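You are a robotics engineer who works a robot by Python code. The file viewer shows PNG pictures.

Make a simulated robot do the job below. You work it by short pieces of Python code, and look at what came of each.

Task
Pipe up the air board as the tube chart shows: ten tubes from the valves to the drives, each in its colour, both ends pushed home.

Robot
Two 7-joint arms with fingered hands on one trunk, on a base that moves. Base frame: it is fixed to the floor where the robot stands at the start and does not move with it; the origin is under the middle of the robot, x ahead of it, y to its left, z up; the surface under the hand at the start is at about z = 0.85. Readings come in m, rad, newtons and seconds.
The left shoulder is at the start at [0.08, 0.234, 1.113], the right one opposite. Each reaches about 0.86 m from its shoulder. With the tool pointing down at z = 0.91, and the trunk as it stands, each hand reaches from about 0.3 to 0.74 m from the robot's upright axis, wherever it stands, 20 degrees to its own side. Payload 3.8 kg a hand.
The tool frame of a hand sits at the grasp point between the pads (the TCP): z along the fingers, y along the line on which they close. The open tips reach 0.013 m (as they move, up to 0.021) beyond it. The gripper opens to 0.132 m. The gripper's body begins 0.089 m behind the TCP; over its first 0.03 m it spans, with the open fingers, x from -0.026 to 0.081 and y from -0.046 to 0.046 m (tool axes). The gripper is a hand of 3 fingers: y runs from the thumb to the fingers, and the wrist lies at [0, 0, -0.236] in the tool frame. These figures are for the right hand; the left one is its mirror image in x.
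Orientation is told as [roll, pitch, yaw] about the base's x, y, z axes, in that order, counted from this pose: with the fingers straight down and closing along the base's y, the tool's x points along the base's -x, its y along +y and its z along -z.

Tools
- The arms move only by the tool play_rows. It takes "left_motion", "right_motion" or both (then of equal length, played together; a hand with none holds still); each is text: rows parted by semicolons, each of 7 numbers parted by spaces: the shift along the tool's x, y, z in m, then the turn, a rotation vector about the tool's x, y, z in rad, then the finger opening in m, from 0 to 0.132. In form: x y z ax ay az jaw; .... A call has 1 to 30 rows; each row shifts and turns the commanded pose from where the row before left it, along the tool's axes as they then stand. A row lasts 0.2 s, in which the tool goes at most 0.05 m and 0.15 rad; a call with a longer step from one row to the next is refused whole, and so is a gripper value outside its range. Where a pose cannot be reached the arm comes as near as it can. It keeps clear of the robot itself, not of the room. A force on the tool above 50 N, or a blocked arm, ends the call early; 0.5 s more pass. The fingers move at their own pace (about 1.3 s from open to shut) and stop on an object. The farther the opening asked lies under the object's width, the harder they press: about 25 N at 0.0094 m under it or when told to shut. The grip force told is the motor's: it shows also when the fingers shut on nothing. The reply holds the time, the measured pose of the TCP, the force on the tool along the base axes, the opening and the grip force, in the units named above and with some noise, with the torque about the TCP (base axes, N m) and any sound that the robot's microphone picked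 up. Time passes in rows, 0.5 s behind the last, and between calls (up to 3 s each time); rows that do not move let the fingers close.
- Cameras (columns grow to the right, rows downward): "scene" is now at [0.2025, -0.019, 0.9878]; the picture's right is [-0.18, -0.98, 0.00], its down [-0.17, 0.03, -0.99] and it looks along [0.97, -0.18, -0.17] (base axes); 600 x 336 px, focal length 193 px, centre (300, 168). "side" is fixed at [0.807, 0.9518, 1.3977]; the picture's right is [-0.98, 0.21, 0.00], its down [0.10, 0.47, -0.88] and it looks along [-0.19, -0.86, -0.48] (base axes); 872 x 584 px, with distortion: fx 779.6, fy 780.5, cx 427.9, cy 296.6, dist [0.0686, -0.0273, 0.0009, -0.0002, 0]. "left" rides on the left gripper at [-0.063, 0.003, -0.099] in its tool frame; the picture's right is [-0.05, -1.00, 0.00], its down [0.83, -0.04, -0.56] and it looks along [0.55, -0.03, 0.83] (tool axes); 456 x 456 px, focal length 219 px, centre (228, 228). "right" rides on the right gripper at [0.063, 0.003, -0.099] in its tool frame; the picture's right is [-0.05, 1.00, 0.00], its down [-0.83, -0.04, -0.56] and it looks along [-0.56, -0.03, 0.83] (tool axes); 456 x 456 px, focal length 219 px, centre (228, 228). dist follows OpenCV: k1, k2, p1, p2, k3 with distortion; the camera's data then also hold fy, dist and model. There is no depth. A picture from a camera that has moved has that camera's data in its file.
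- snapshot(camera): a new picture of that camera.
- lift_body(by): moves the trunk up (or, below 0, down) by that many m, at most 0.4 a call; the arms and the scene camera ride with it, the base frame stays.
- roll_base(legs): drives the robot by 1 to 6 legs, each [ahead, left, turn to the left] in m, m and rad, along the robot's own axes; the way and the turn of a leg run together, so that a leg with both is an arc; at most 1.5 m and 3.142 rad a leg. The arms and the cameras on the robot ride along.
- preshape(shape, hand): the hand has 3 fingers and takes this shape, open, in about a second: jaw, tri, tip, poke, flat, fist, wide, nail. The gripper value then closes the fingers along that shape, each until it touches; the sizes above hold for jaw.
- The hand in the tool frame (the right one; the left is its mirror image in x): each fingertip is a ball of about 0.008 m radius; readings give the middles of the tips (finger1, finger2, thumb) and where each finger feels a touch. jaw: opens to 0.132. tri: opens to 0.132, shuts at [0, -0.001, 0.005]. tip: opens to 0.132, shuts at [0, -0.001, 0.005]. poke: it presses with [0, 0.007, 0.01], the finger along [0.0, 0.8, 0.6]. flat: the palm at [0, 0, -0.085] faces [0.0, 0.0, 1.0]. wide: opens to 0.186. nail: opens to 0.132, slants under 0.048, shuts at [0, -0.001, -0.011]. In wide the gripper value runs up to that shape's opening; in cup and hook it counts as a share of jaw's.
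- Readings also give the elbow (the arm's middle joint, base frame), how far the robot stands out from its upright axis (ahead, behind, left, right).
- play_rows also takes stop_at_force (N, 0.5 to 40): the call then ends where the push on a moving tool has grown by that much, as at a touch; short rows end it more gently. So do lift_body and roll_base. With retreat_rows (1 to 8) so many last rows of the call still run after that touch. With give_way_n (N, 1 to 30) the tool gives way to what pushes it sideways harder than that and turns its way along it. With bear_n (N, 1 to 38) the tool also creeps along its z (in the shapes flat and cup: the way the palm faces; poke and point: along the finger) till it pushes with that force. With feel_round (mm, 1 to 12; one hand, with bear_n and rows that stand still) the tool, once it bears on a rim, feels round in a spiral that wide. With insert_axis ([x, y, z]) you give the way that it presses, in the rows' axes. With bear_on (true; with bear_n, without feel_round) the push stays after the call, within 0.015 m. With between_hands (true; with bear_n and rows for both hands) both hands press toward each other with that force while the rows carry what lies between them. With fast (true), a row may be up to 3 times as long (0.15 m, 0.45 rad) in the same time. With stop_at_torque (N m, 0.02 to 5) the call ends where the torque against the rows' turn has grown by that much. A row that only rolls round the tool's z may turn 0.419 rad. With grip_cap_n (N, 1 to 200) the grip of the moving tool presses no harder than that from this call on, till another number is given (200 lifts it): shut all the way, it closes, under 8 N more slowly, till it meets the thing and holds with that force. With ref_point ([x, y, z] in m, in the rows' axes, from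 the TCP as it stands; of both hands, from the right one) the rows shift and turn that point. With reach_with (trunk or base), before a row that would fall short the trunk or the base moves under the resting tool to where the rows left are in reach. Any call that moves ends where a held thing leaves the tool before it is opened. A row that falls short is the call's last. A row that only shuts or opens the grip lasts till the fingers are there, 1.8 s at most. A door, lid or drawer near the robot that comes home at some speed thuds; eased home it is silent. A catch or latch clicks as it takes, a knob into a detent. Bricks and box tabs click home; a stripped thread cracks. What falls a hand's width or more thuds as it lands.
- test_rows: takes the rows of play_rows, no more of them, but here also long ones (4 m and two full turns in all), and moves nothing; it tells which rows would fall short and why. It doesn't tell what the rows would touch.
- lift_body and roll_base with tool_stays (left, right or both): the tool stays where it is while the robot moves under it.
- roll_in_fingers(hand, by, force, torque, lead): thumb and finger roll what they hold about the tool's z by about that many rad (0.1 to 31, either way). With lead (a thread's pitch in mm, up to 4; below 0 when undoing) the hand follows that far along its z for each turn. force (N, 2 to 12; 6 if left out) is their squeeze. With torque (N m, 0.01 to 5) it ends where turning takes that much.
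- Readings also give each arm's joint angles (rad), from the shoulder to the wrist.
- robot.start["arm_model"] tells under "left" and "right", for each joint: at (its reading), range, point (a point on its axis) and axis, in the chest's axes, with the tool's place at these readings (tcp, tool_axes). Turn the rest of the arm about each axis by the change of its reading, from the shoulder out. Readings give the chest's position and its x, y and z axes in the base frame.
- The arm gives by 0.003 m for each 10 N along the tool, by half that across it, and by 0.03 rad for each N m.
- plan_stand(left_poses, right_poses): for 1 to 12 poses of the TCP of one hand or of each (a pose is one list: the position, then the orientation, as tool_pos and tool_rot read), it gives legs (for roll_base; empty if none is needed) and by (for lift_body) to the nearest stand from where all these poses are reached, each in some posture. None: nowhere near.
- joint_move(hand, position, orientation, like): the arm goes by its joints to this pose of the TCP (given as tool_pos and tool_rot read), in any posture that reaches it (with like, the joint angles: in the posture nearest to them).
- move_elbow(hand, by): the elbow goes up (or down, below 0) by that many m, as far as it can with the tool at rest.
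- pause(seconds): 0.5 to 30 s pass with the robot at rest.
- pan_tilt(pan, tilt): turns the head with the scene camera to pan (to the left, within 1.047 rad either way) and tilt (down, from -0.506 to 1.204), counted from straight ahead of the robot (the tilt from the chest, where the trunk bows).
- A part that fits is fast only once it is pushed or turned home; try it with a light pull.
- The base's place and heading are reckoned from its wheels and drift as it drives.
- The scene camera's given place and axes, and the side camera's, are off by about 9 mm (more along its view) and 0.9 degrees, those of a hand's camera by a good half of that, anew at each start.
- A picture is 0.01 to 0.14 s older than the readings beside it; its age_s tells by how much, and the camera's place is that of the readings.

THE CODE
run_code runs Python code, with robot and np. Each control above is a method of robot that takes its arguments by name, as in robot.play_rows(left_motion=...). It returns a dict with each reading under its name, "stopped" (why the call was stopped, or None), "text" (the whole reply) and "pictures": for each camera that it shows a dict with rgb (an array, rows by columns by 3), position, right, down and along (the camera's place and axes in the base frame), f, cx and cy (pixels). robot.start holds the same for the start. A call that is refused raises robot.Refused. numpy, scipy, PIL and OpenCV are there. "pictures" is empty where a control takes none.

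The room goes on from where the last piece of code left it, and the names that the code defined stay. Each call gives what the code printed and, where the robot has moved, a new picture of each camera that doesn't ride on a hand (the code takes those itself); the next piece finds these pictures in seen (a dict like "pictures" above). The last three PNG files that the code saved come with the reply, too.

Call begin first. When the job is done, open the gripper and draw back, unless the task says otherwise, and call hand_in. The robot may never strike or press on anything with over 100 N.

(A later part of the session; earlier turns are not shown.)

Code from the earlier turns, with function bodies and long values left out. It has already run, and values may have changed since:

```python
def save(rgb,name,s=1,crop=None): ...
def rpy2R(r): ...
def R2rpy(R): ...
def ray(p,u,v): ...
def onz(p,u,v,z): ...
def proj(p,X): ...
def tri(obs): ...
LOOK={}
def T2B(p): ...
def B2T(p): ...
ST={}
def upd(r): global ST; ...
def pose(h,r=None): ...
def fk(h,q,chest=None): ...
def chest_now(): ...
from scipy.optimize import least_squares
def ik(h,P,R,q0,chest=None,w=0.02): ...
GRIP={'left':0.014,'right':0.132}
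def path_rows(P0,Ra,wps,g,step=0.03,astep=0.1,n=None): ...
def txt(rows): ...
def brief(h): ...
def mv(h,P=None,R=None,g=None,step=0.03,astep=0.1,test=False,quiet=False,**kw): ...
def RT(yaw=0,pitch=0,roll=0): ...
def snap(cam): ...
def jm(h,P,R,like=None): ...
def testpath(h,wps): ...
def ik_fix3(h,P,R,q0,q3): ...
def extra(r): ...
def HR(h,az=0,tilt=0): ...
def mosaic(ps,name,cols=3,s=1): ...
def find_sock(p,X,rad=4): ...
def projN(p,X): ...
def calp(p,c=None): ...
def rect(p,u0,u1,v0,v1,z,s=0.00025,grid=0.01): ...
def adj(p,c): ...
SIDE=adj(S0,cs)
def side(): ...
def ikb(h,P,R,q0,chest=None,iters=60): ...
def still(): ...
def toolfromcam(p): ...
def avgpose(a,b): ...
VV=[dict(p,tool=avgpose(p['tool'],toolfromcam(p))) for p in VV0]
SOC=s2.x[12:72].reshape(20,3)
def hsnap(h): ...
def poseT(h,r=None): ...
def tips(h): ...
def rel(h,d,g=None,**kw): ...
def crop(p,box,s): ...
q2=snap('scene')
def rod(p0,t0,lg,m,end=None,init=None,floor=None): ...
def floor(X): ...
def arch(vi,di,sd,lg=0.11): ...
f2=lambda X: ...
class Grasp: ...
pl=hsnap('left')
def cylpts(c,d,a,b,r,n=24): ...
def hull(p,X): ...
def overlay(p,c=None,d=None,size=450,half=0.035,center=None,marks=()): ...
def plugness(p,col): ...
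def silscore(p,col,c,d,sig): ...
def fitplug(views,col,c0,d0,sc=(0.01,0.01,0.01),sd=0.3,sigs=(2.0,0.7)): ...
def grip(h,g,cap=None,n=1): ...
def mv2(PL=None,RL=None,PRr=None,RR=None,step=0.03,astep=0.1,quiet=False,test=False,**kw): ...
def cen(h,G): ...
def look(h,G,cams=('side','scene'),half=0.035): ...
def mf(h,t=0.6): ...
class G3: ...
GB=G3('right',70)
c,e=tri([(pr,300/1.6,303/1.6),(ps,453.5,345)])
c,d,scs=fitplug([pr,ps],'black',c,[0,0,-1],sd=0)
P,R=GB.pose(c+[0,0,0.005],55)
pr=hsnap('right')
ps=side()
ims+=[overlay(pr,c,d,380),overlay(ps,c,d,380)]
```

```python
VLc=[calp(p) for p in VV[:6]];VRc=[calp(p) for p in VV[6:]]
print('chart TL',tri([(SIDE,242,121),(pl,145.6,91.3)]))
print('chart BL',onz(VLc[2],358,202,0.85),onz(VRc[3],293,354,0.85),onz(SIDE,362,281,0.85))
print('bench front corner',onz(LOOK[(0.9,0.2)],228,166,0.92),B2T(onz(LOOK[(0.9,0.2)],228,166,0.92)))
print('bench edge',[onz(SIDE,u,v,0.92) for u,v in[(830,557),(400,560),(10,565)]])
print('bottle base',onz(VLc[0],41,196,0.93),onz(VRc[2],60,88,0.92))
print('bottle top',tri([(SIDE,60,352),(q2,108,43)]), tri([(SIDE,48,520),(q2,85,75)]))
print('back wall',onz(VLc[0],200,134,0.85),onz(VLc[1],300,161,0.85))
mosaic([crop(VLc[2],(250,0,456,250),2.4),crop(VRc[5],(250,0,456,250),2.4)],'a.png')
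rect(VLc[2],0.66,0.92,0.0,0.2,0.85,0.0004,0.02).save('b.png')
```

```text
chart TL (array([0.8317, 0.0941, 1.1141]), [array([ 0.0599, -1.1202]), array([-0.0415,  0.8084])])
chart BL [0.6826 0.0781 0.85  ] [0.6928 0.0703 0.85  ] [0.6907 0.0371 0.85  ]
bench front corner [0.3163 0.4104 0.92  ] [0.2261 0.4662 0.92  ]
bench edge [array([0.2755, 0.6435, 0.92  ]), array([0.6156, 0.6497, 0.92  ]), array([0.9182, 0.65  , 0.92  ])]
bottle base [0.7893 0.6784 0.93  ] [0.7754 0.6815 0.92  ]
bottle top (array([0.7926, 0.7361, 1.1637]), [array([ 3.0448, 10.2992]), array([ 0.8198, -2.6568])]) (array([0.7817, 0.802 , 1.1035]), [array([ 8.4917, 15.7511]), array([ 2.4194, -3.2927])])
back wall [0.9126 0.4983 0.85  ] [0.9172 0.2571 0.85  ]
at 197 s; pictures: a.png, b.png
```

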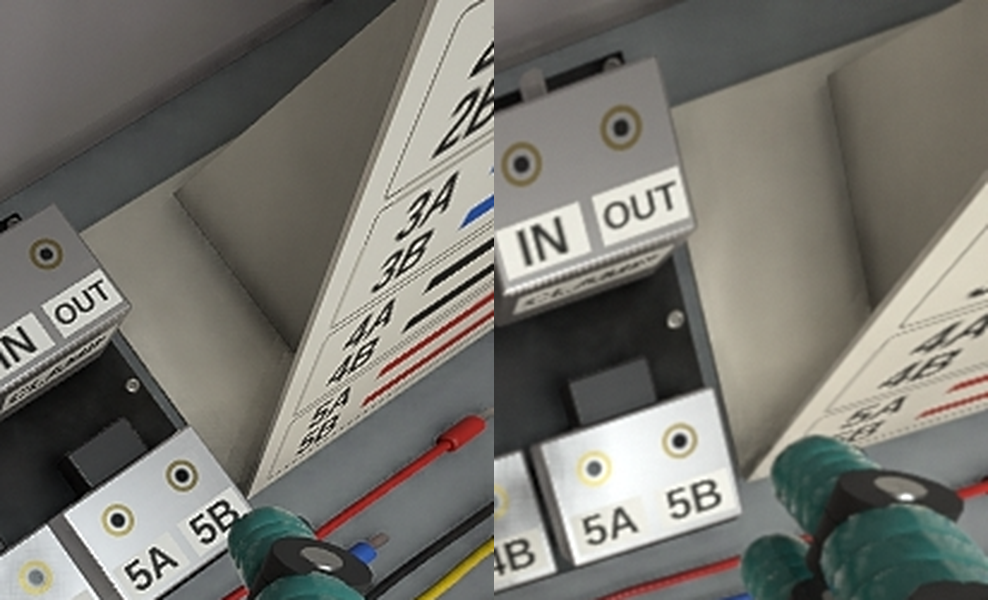

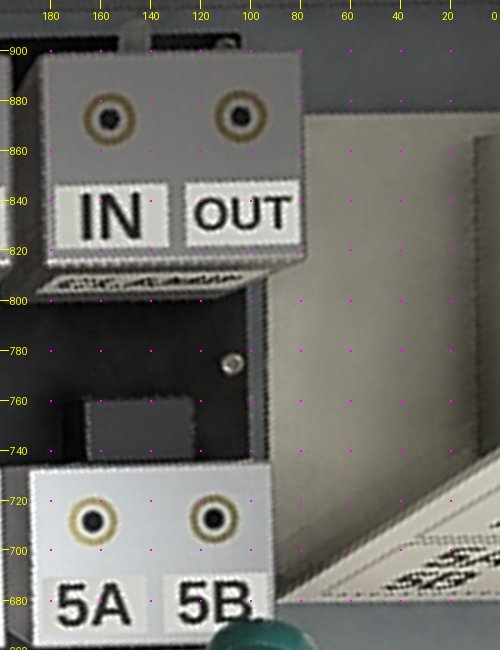

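```python
def step2(L,Rr,**kw):
    t=mv2(L[0],L[1],Rr[0],Rr[1],test=True)
    if not t.startswith('every row'): print('TEST:',t); return None
    return mv2(L[0],L[1],Rr[0],Rr[1],**kw)
def extra(r):
    keys=set(robot.start.keys())
    return [l for l in r['text'].split('\n') if l.split(':')[0] not in keys and 'joints allow' not in l and '_touch' not in l and 'mean force' not in l]
r=step2(([0.62,0.48,1.15],HR('left',-65,50)),([0.64,0.30,1.0],HR('right',25,45)))
if r: r=step2(([0.72,0.41,1.14],HR('left',-55,50)),([0.76,0.22,1.0],HR('right',-25,48)))
print(ST.get('right_touch'),ST.get('left_touch'))
```

```text
left T-pos [0.6229 0.4793 1.1501] z [ 0.324 -0.692 -0.645] x [-0.279  0.581 -0.764] F [0.2 0.6 0.6] w 0.0034 gf 19.8 q [1.087, 1.429, -0.562, 1.841, -1.077, 1.091, -2.035] elbow [0.312 0.802 1.207] stop None
right T-pos [0.6402 0.3004 1.    ] z [ 0.641  0.3   -0.707] x [0.642 0.296 0.708] F [ 0.2  0.6 -0.7] w 0.0057 gf 15.5 q [1.028, 0.394, -0.7, 1.998, -2.662, 1.628, -0.801] elbow [ 0.425 -0.02   1.016] stop None
left T-pos [0.7181 0.4099 1.1408] z [ 0.436 -0.629 -0.644] x [-0.363  0.531 -0.765] F [-0.6 -0.3 -0.1] w 0.0033 gf 20.0 q [1.333, 1.134, -0.773, 1.641, -1.41, 1.038, -1.765] elbow [0.395 0.737 1.199] stop None
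right T-pos [0.7612 0.2176 0.9998] z [ 0.673 -0.313 -0.671] x [ 0.609 -0.281  0.742] F [ 0.6 -0.1 -0.7] w 0.0057 gf 14.8 q [1.506, 0.433, -1.178, 1.407, -2.564, 1.681, 0.04] elbow [0.479 0.021 1.149] stop None
[[0.0073, 0.0055, 0.0065], [-0.0092, 0.0049, 0.0086], [0.0001, -0.0051, 0.0058]] [[-0.0075, 0.0046, -0.0094], [0.0117, 0.004, -0.0096], [0.0024, -0.0056, -0.0087]]
at 201 s; pictures: scene, side
```

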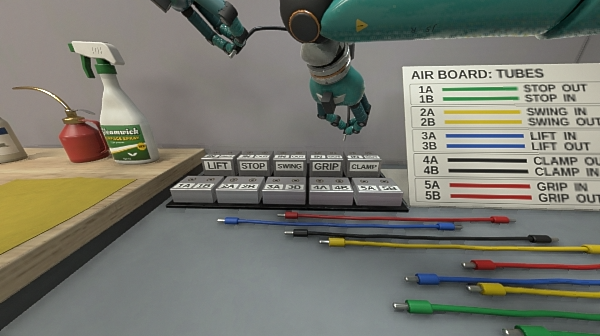

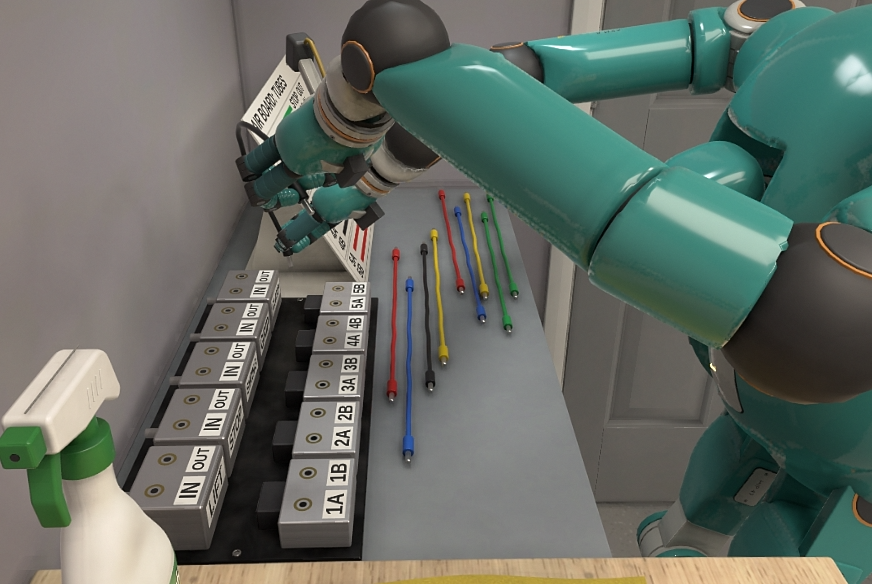

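```python
P,R=GB.pose(SOC[19]+[0,0,0.055],-27)
r=step2(([0.76,0.37,1.11],HR('left',-50,45)),(P,R))
if r:
    upd(robot.pause(seconds=0.5))
    def cen(h,G,s=0.005): P,R=poseT(h); return P+R@(G.M+G.d*s)
    pr=hsnap('right');ps=side();pl=hsnap('left');pc=snap('scene'); c=cen('right',GB); d=poseT('right')[1]@GB.d
    mosaic([overlay(p,c,d,400,0.05,center=c-[0,0,0.015],marks=[SOC[19],SOC[18]]) for p in(pr,ps,pl,pc)],'a.png',2)
```

```text
left T-pos [0.7596 0.3706 1.1095] z [ 0.46  -0.541 -0.704] x [-0.457  0.536 -0.71 ] F [0.  0.9 0.1] w 0.0033 gf 19.8 q [1.442, 0.962, -0.901, 1.494, -1.578, 1.056, -1.613] elbow [0.435 0.69  1.198] stop None
right T-pos [0.8405 0.1416 0.9683] z [ 0.841 -0.424 -0.337] x [ 0.301 -0.152  0.942] F [-0.9 -0.4  0.4] w 0.0057 gf 15.0 q [1.644, 0.449, -1.77, 1.215, -2.683, 1.372, 0.436] elbow [0.483 0.025 1.181] stop None
at 203 s; pictures: scene, side, a.png
```

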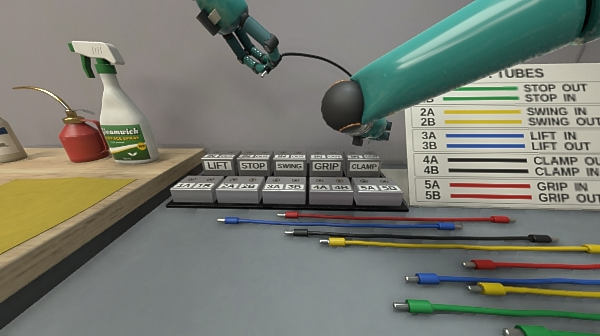

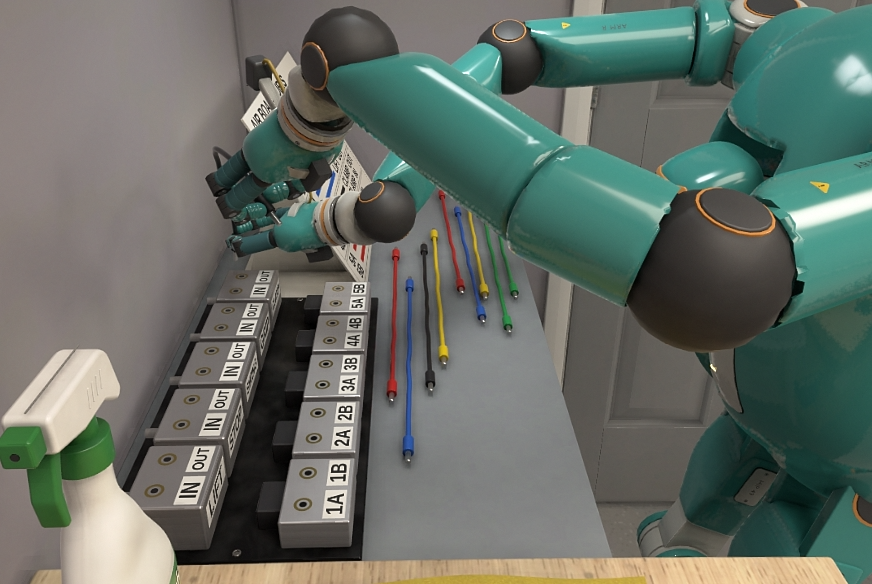

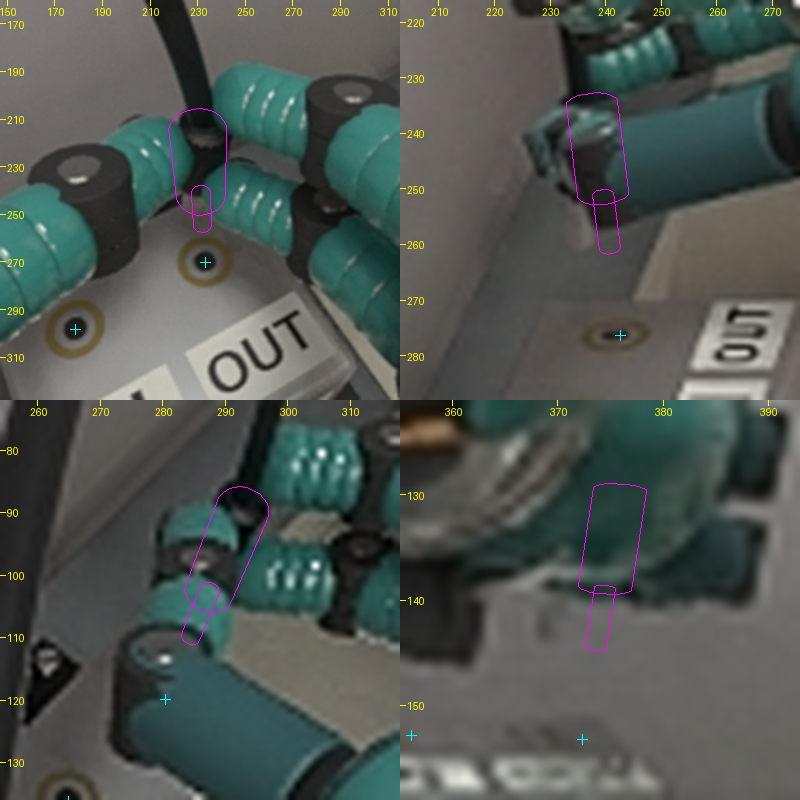

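```python
grip('right',0.0,5,2)
pr=hsnap('right');ps=side(); c=cen('right',GB); d=poseT('right')[1]@GB.d
c1,d1,scs=fitplug([pr],'black',c,d,sc=(0.003,0.003,0.001),sigs=(0.7,)); P,R=poseT('right'); print(c1,d1,scs,R.T@(c1-P),R.T@d1)
mosaic([overlay(pr,None,None,600,0.025,center=c-[0,0,0.01]),overlay(pr,c1,d1,600,0.025,center=c-[0,0,0.01]),overlay(ps,c1,d1,600,0.03,center=c-[0,0,0.015])],'a.png',3)
```

```text
grip right w 0.0053 gf 5.7 touch [[0.008, 0.0061, 0.0066], [-0.0081, 0.004, 0.0079], [0.0003, -0.0046, 0.0061]] tips [[0.0123, 0.0093, 0.0056], [-0.0119, 0.0084, 0.004], [-0.0001, -0.0109, 0.0038]]
[0.8424 0.1424 0.9615] [ 0.1285  0.0331 -0.9912] [0.09] [-0.0051 -0.0012  0.0053] [-0.8985 -0.088   0.43  ]
at 204 s; pictures: scene, side, a.png
```

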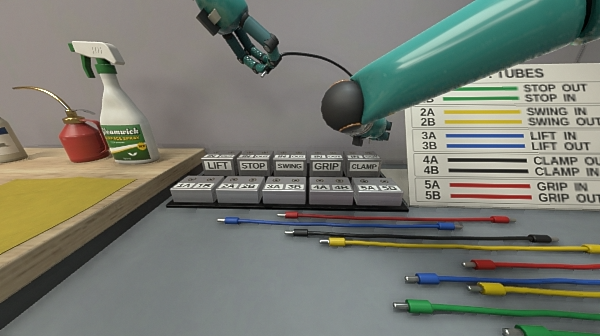

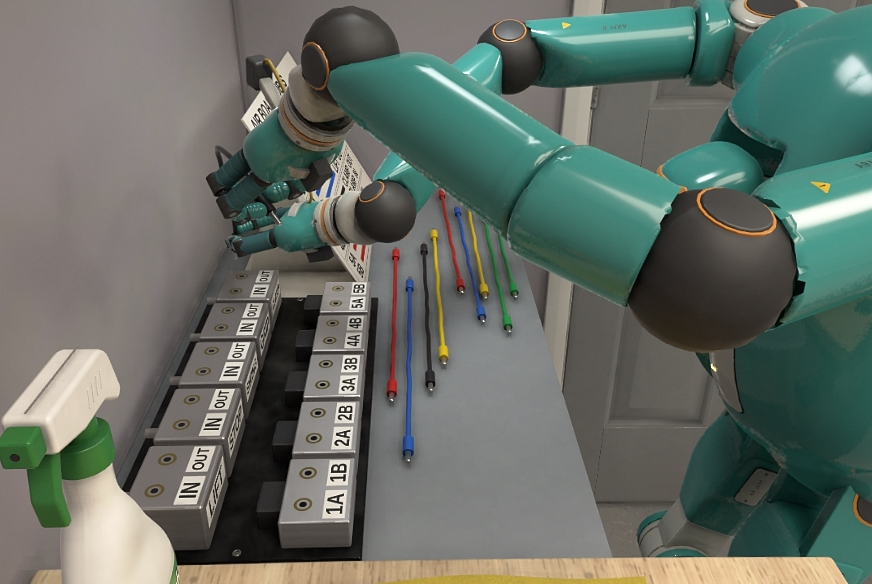

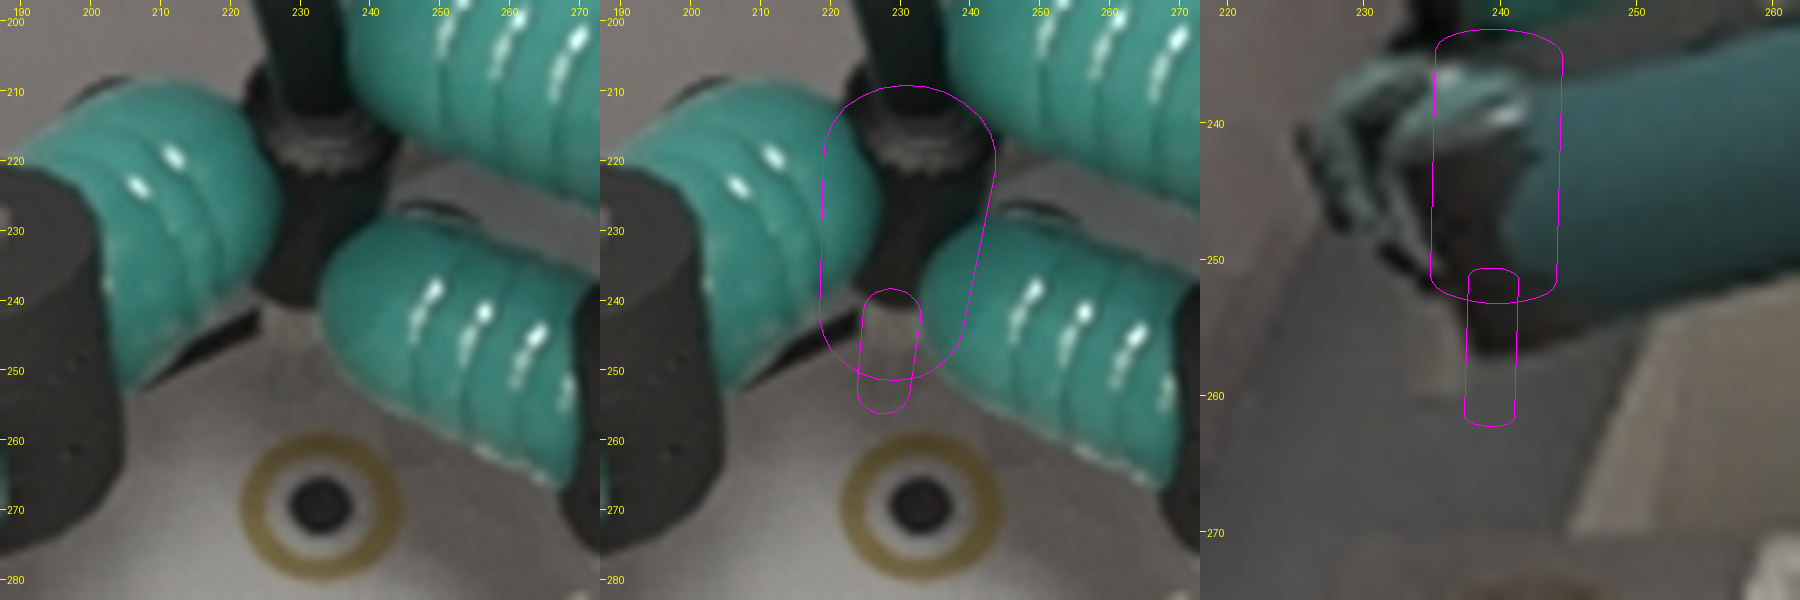

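```python
def lowedge(p,c,d,a,r):
    X=cylpts(c,d,a,a,r,72); uv=projN(p,X); ax=projN(p,c+d*0.03)[0]-projN(p,c)[0]; ax/=np.linalg.norm(ax); return uv[np.argmax(uv@ax)]
def fitmarks(h,G,marks,prior=(0.002,0.002,0.002),pd=0.3):
    P,R=poseT(h); c0=G.M+G.d*0.005
    def un(x): d=R@(G.d+x[3]*G.w+x[4]*np.array([0,1,0])); return P+R@(c0+x[:3]),d/np.linalg.norm(d)
    def f(x):
        c,d=un(x); out=[x[:3]/np.array(prior),x[3:]/pd]
        for p,kind,u,v,sg in marks:
            uv={'top':lambda:projN(p,c-d*0.012)[0],'tip':lambda:projN(p,c+d*0.027)[0],'bot':lambda:lowedge(p,c,d,0.012,0.006),'tipedge':lambda:lowedge(p,c,d,0.027,0.0022)}[kind]()
            out.append((uv-[u,v])/sg)
        return np.concatenate(out)
    s=least_squares(f,np.zeros(5),x_scale=[.001]*3+[.05]*2,diff_step=None); c,d=un(s.x); print('c',c,'d',d,'tool c',R.T@(c-P),'tool d',R.T@d,'res',s.fun.round(1)); return c,d
c1,d1=fitmarks('right',GB,[(pr,'top',232.5,212.5,0.7),(pr,'bot',230,241.3,0.7),(pr,'tipedge',228.5,249,1.5),(ps,'tip',235.5,260,0.8)])
mosaic([overlay(pr,c1,d1,500,0.025,center=c-[0,0,0.01]),overlay(ps,c1,d1,500,0.03,center=c-[0,0,0.015])],'a.png',3)
```

```text
c [0.8465 0.1394 0.9619] d [ 0.1817 -0.0112 -0.9833] tool c [-0.003  -0.0004  0.0098] tool d [-0.8683 -0.0725  0.4908] res [ 0.8  0.3  1.8 -0.6 -0.2  0.1 -0.5 -0.5  1.7  0.4 -1.8  0.2 -0.4]
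at 204 s; pictures: a.png
```

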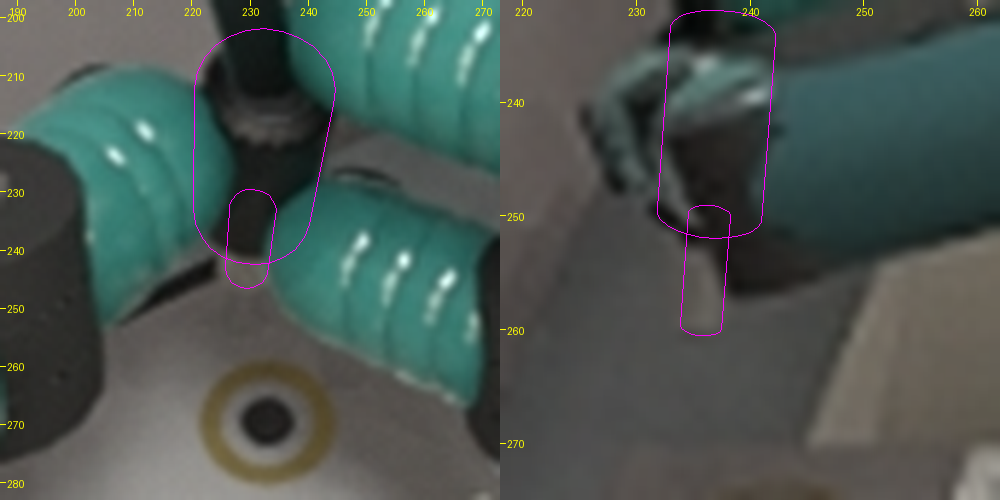

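```python
class Held:
    "a plug in a hand: centre c and pin direction d in the tool frame"
    def __init__(s,h,c,d): s.h=h; s.set(c,d)
    def set(s,c,d):
        s.M=np.array(c,float); s.d=np.array(d,float)/np.linalg.norm(d); w=np.array([0,0,-1.]); w-=s.d*(w@s.d); s.w=w/np.linalg.norm(w)
    pose=Grasp.pose
    def world(s): P,R=poseT(s.h); return P+R@s.M,R@s.d
    def setworld(s,c,d): P,R=poseT(s.h); s.set(R.T@(c-P),R.T@d)
HB=Held('right',[0,0,0],[1,0,0]); HB.setworld(c1,d1)
P,R=HB.pose(SOC[19]+[0,0,0.027+0.004],-27); mv('right',P,R,step=0.01)
pr=hsnap('right');ps=side(); c,d=HB.world()
ims=[overlay(pr,c,d,450,0.025,center=c-[0,0,0.01],marks=[SOC[19]]),overlay(ps,c,d,450,0.03,center=c-[0,0,0.015],marks=[SOC[19]])]
r=rel('right',[0,0,-0.016],step=0.001,stop_at_force=2)
pr=hsnap('right');ps=side(); c,d=HB.world(); print('sleeve bottom above top',c[2]-0.012-SOC[19][2],ST.get('right_touch'))
ims+=[overlay(pr,c,d,450,0.025,center=c-[0,0,0.01],marks=[SOC[19]]),overlay(ps,c,d,450,0.03,center=c-[0,0,0.015],marks=[SOC[19]])]
mosaic(ims,'a.png',2)
```

```text
right T-pos [0.8388 0.1428 0.9497] z [ 0.776 -0.399 -0.489] x [ 0.47  -0.151  0.87 ] F [-0.4 -0.3  0.2] w 0.0041 gf 5.0 q [1.684, 0.45, -1.792, 1.169, -2.47, 1.265, 0.288] elbow [0.482 0.029 1.192] stop None
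  ! ["stopped in row 9 (right hand): the force on the tool changed by as much as was asked; the commanded pose now lies on the row's line, as far along as the tool got"]
right T-pos [0.8391 0.1438 0.9458] z [ 0.776 -0.4   -0.487] x [ 0.469 -0.151  0.87 ] F [-0.  -0.3  1.4] w 0.0041 gf 5.2 q [1.676, 0.442, -1.794, 1.157, -2.477, 1.258, 0.29] elbow [0.489 0.031 1.189] stop stopped in row 9 (right hand): the force on the tool changed by as much as was asked; the commanded pose now lies on the row's line, as far along as the tool got
sleeve bottom above top 0.01563728248468188 [[0.0078, 0.0052, 0.0071], [-0.0061, 0.0046, 0.0123], [0.0014, -0.0051, 0.0062]]
at 210 s; pictures: scene, side, a.png
```

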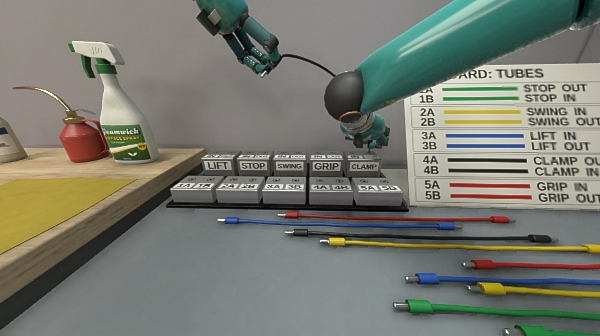

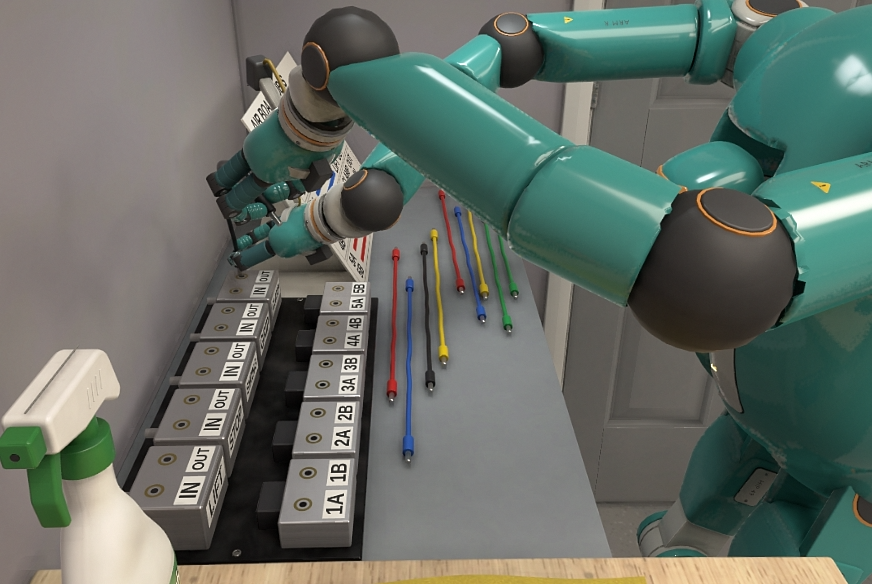

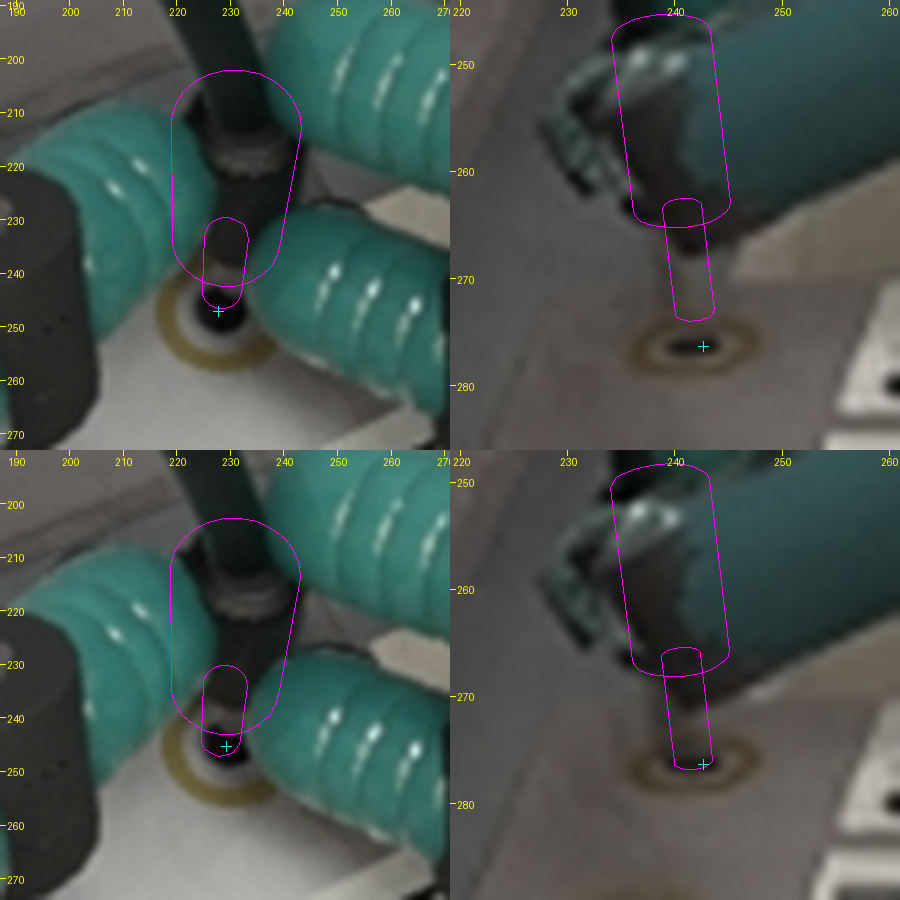

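```python
a=np.radians(-27); fw=np.array([np.cos(a),np.sin(a),0])
rel('right',-fw*0.0028+[0,0,0.001],quiet=True)
pr=hsnap('right');ps=side(); c,d=HB.world()
ims=[overlay(pr,None,None,450,0.025,center=SOC[19]+[0,0,0.015],marks=[SOC[19]]),overlay(ps,None,None,450,0.03,center=SOC[19]+[0,0,0.015])]
r=rel('right',[0,0,-0.014],step=0.002,stop_at_force=2)
pr=hsnap('right');ps=side(); c,d=HB.world(); print('sleeve bottom above top',c[2]-0.012-SOC[19][2],ST.get('right_touch'))
ims+=[overlay(pr,None,None,450,0.025,center=SOC[19]+[0,0,0.015],marks=[SOC[19]]),overlay(ps,None,None,450,0.03,center=SOC[19]+[0,0,0.015])]
mosaic(ims,'a.png',2)
```

```text
! ["stopped in row 3 (right hand): the force on the tool changed by as much as was asked; the commanded pose now lies on the row's line, as far along as the tool got"]
right T-pos [0.8362 0.1443 0.9452] z [ 0.777 -0.399 -0.488] x [ 0.469 -0.151  0.87 ] F [-0.4  0.1  1.9] w 0.0041 gf 4.6 q [1.677, 0.447, -1.794, 1.173, -2.478, 1.269, 0.298] elbow [0.485 0.029 1.189] stop stopped in row 3 (right hand): the force on the tool changed by as much as was asked; the commanded pose now lies on the row's line, as far along as the tool got
sleeve bottom above top 0.015052933742615182 [[0.007, 0.0063, 0.0071], [-0.0071, 0.0054, 0.012], [0.0009, -0.0048, 0.0061]]
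at 215 s; pictures: scene, side, a.png
```

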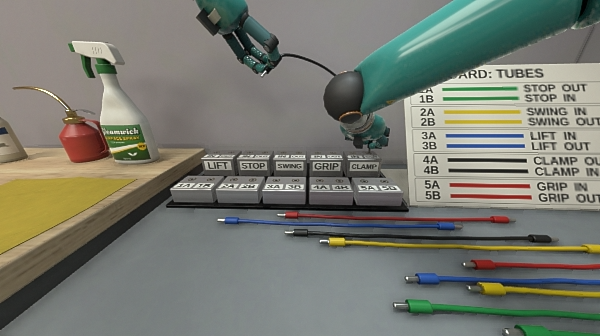

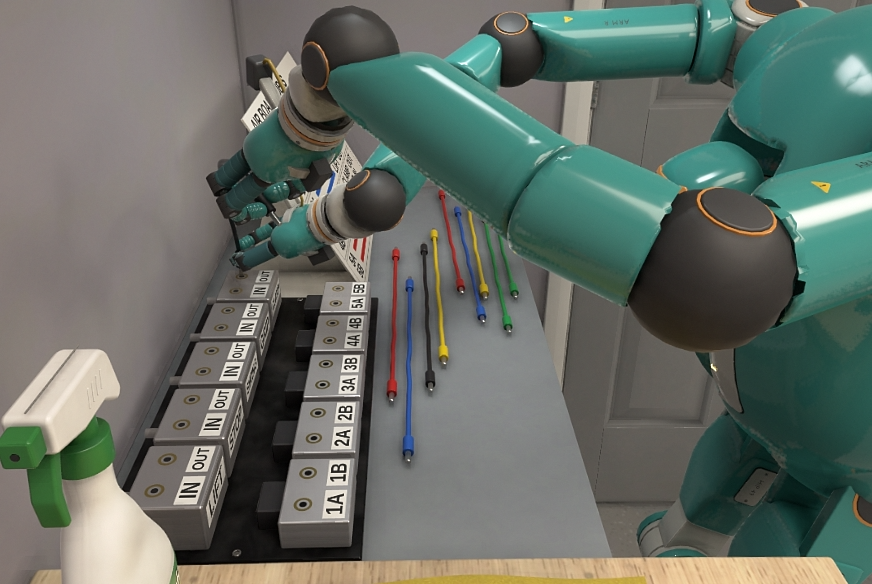

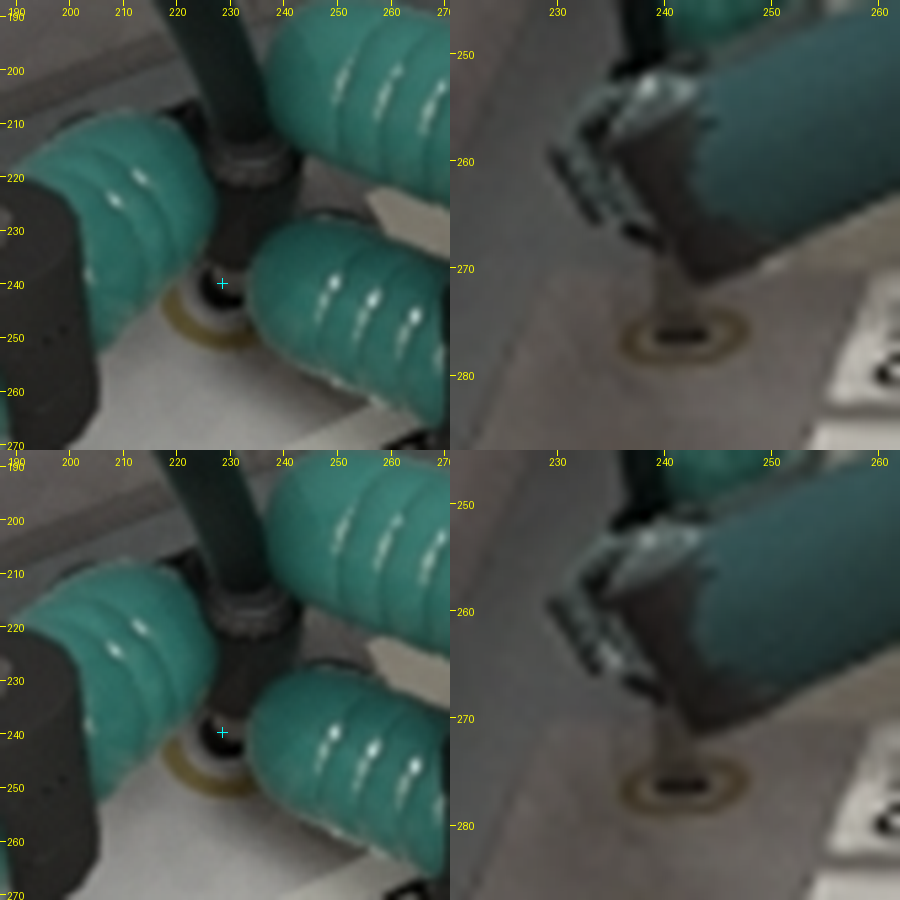

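```python
def lk(h,k,size=450): 
    return [overlay(hsnap(h),None,None,size,0.022,center=SOC[k]+[0,0,0.012],marks=[SOC[k]]),overlay(side(),None,None,size,0.025,center=SOC[k]+[0,0,0.012])]
rel('right',[0,0,0.003],quiet=True)
rel('right',-fw*0.002+[0,0.0007,0],quiet=True)
ims=lk('right',19)
r=rel('right',[0,0,-0.016],step=0.002,stop_at_force=2)
c,d=HB.world(); print('sleeve bottom above top',c[2]-0.012-SOC[19][2],ST.get('right_touch'))
mosaic(ims+lk('right',19),'a.png',2)
```

```text
! ["stopped in row 6 (right hand): the force on the tool changed by as much as was asked; the commanded pose now lies on the row's line, as far along as the tool got"]
right T-pos [0.8348 0.1464 0.9416] z [ 0.776 -0.4   -0.489] x [ 0.47  -0.151  0.87 ] F [-0.1 -0.3  0.3] w 0.0041 gf 4.9 q [1.672, 0.44, -1.794, 1.173, -2.484, 1.272, 0.304] elbow [0.483 0.031 1.186] stop stopped in row 6 (right hand): the force on the tool changed by as much as was asked; the commanded pose now lies on the row's line, as far along as the tool got
sleeve bottom above top 0.011431263520599533 [[0.0077, 0.0058, 0.007], [-0.0075, 0.006, 0.0126], [0.0009, -0.0048, 0.0059]]
at 220 s; pictures: scene, side, a.png
```

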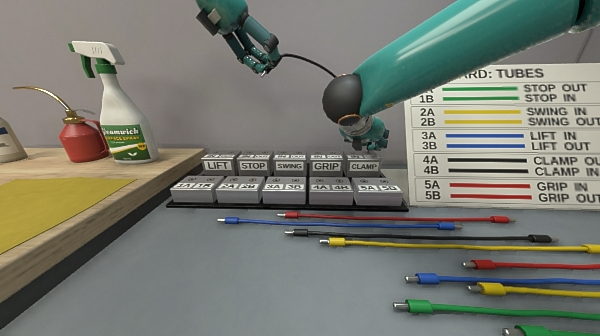

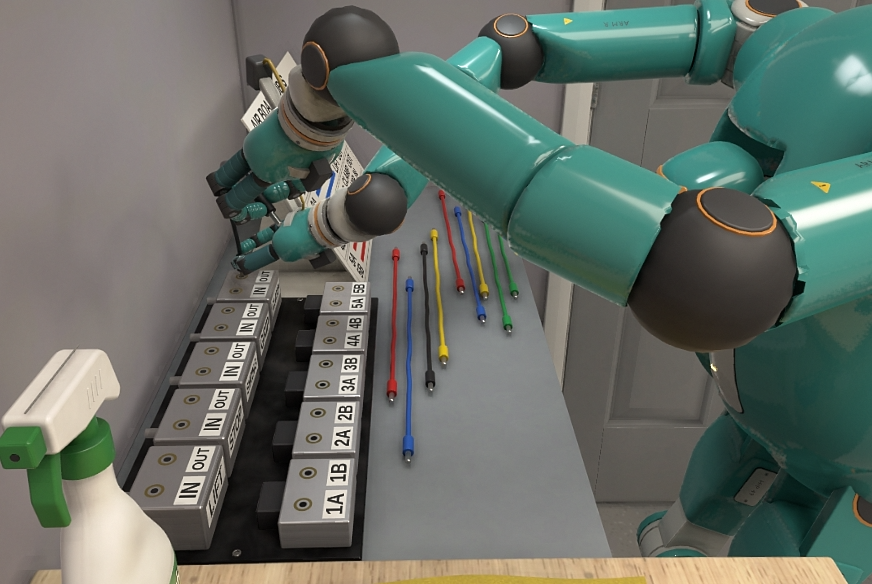

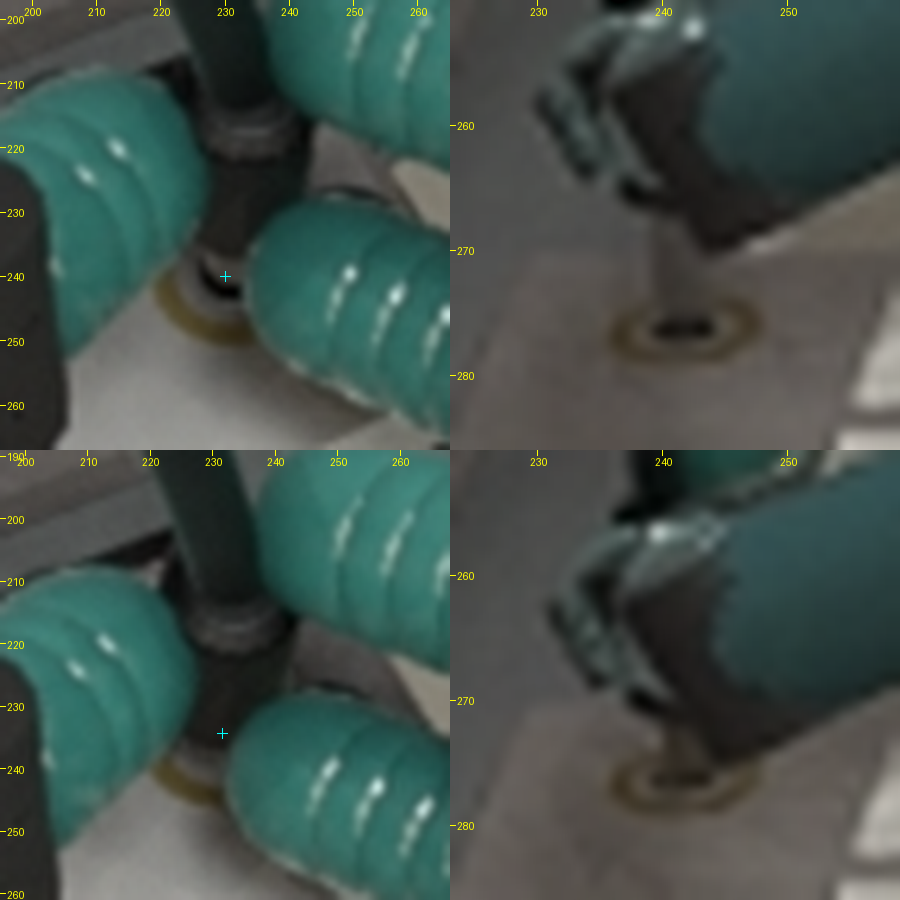

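```python
pr=hsnap('right'); t=onz(pr,232.7,213,SOC[19][2]+0.035); off=t-SOC[19]; print(off,off@fw)
rel('right',[-off[0],-off[1],0],quiet=True); print(mf('right').round(1))
for i in range(6):
    rel('right',[0,0,-0.0015],quiet=True); f=mf('right',0.5); c,d=HB.world(); print(round(c[2]-0.012-SOC[19][2],4),f.round(1),ST['right_grasp_force'],ST.get('right_touch'),extra(ST))
    if f[2]>5: break
mosaic(lk('right',19),'a.png',2)
```

```text
[-0.004   0.0031  0.035 ] -0.00491957669109182
[-1.4  0.8  1. ]
0.0107 [-0.9  0.6  3.7] 4.6 [[0.0079, 0.0062, 0.0077], [-0.0081, 0.0054, 0.0109], [0.0007, -0.0042, 0.0071]] []
0.0111 [-1.3  0.3  3.9] 5.0 [[0.0082, 0.0063, 0.0077], [-0.0071, 0.005, 0.0116], [0.0012, -0.0051, 0.007]] []
0.0101 [-0.9  1.3  5.1] 5.0 [[0.0074, 0.0066, 0.0079], [-0.009, 0.0051, 0.0114], [0.0002, -0.005, 0.0073]] []
at 225 s; pictures: scene, side, a.png
```

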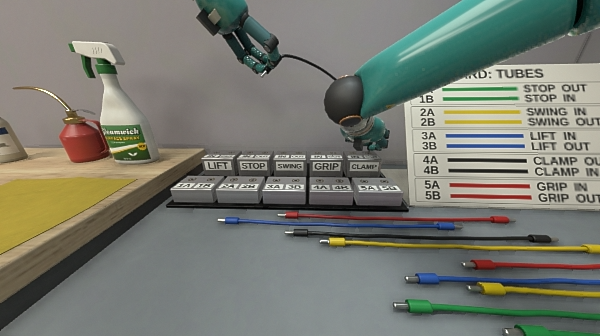

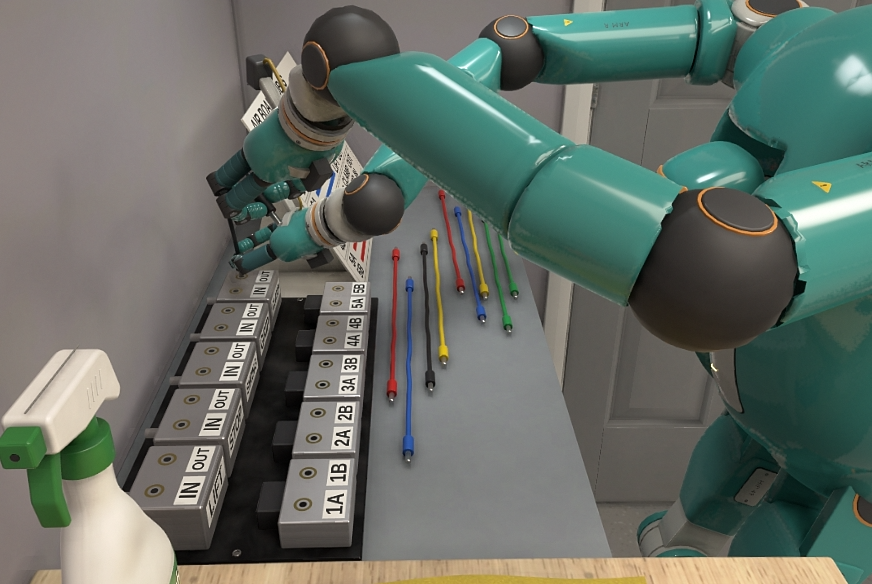

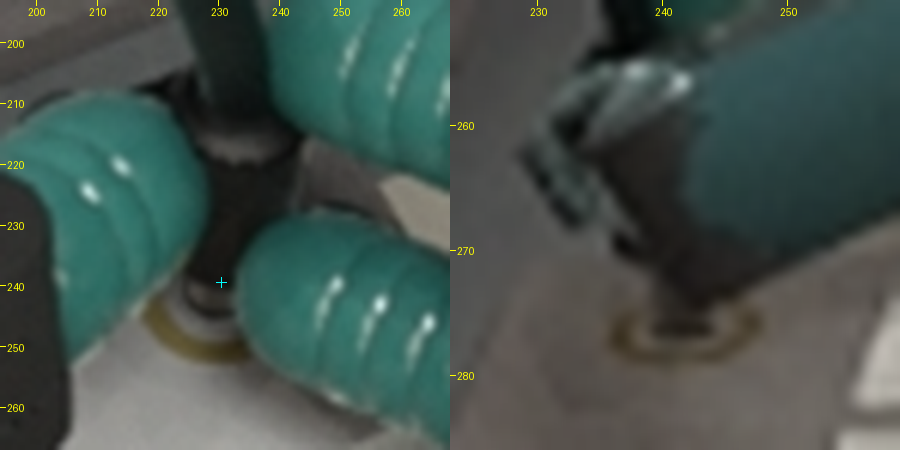

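```python
grip('right',0.0,18,2)
for i in range(8):
    rel('right',[0,0,-0.002],quiet=True); e=extra(ST); f=mf('right',0.5); c,d=HB.world(); print(round(c[2]-0.012-SOC[19][2],4),f.round(1),ST['right_grasp_force'],ST.get('right_touch'),e+extra(ST))
    if f[2]>16 or not ST.get('right_touch') or c[2]-0.012-SOC[19][2]<-0.002: break
mosaic(lk('right',19),'a.png',2)
```

```text
grip right w 0.0043 gf 18.5 touch [[0.0079, 0.0074, 0.0073], [-0.0069, 0.0062, 0.0118], [0.001, -0.0034, 0.0059]] tips [[0.0117, 0.0107, 0.0054], [-0.0119, 0.0084, 0.004], [-0.0001, -0.0087, 0.0025]]
0.0079 [-1.5  0.7  6.6] 18.0 [[0.0076, 0.0065, 0.0068], [-0.0074, 0.0056, 0.0119], [0.0008, -0.0038, 0.0062]] []
0.0075 [-2.9  0.8  7.1] 18.1 [[0.0082, 0.008, 0.0071], [-0.0071, 0.0058, 0.0126], [0.0004, -0.0035, 0.0059]] []
0.0061 [-3.   1.3  9.8] 18.2 [[0.0079, 0.0068, 0.0061], [-0.0071, 0.0063, 0.012], [0.0011, -0.0038, 0.0064]] []
0.0058 [-3.6  1.5 12.4] 17.4 [[0.0082, 0.0063, 0.0073], [-0.0071, 0.0064, 0.0114], [0.001, -0.004, 0.0064]] []
0.0054 [-3.7  1.2 15.1] 17.7 [[0.0081, 0.0074, 0.0072], [-0.008, 0.0067, 0.0123], [0.0006, -0.0044, 0.0063]] []
0.0048 [-4.6  2.2 16.8] 18.4 [[0.0075, 0.0069, 0.0072], [-0.0081, 0.0064, 0.0128], [0.0013, -0.004, 0.0062]] []
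at 231 s; pictures: scene, side, a.png
```

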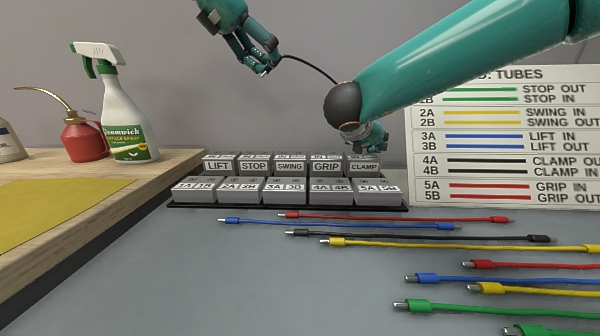

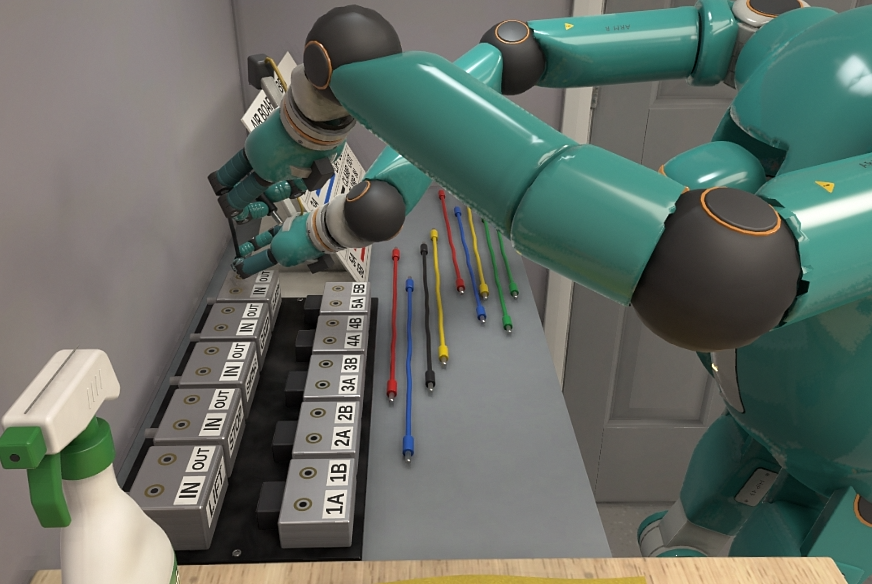

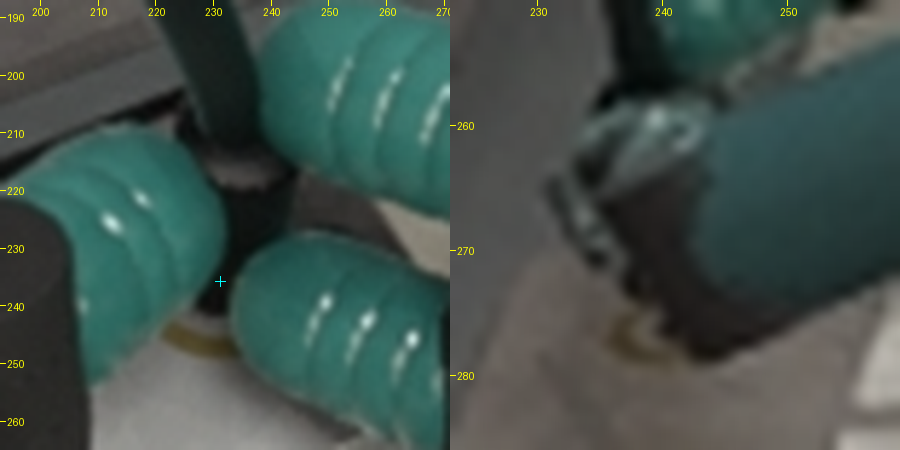

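```python
def gap(H,k): c,d=H.world(); return c[2]-0.012-SOC[k][2]
def rawrel(h,dv,**kw):
    "shift the commanded pose by dv (table frame)"
    R=poseT(h)[1]; row=np.r_[R.T@np.array(dv,float),0,0,0,GRIP[h]]
    return upd(robot.play_rows(**{h+'_motion':txt([row])},**kw))
for i in range(4):
    f=mf('right',0.5); lat=np.r_[f[:2],0]*0.0003
    rawrel('right',lat); e=extra(ST); f=mf('right',0.5); print(round(gap(HB,19),4),poseT('right')[0],f.round(1),e+extra(ST),B2T(ST['right_ft_torque']).round(2))
mosaic(lk('right',19),'a.png',2)
```

```text
0.0032 [0.8379 0.1434 0.9333] [-1.   1.2 12.4] [] [-0.08 -0.06  0.03]
0.0033 [0.8379 0.1437 0.9334] [-1.1  1.7 12.6] [] [-0.09 -0.09  0.05]
0.0032 [0.8379 0.1437 0.9333] [-1.4  1.8 13.1] [] [-0.07 -0.08  0.  ]
0.0006 [0.8373 0.1443 0.9307] [-0.9  0.7  8.8] ['heard: snap'] [-0.06 -0.05  0.01]
at 237 s; pictures: scene, side, a.png
```

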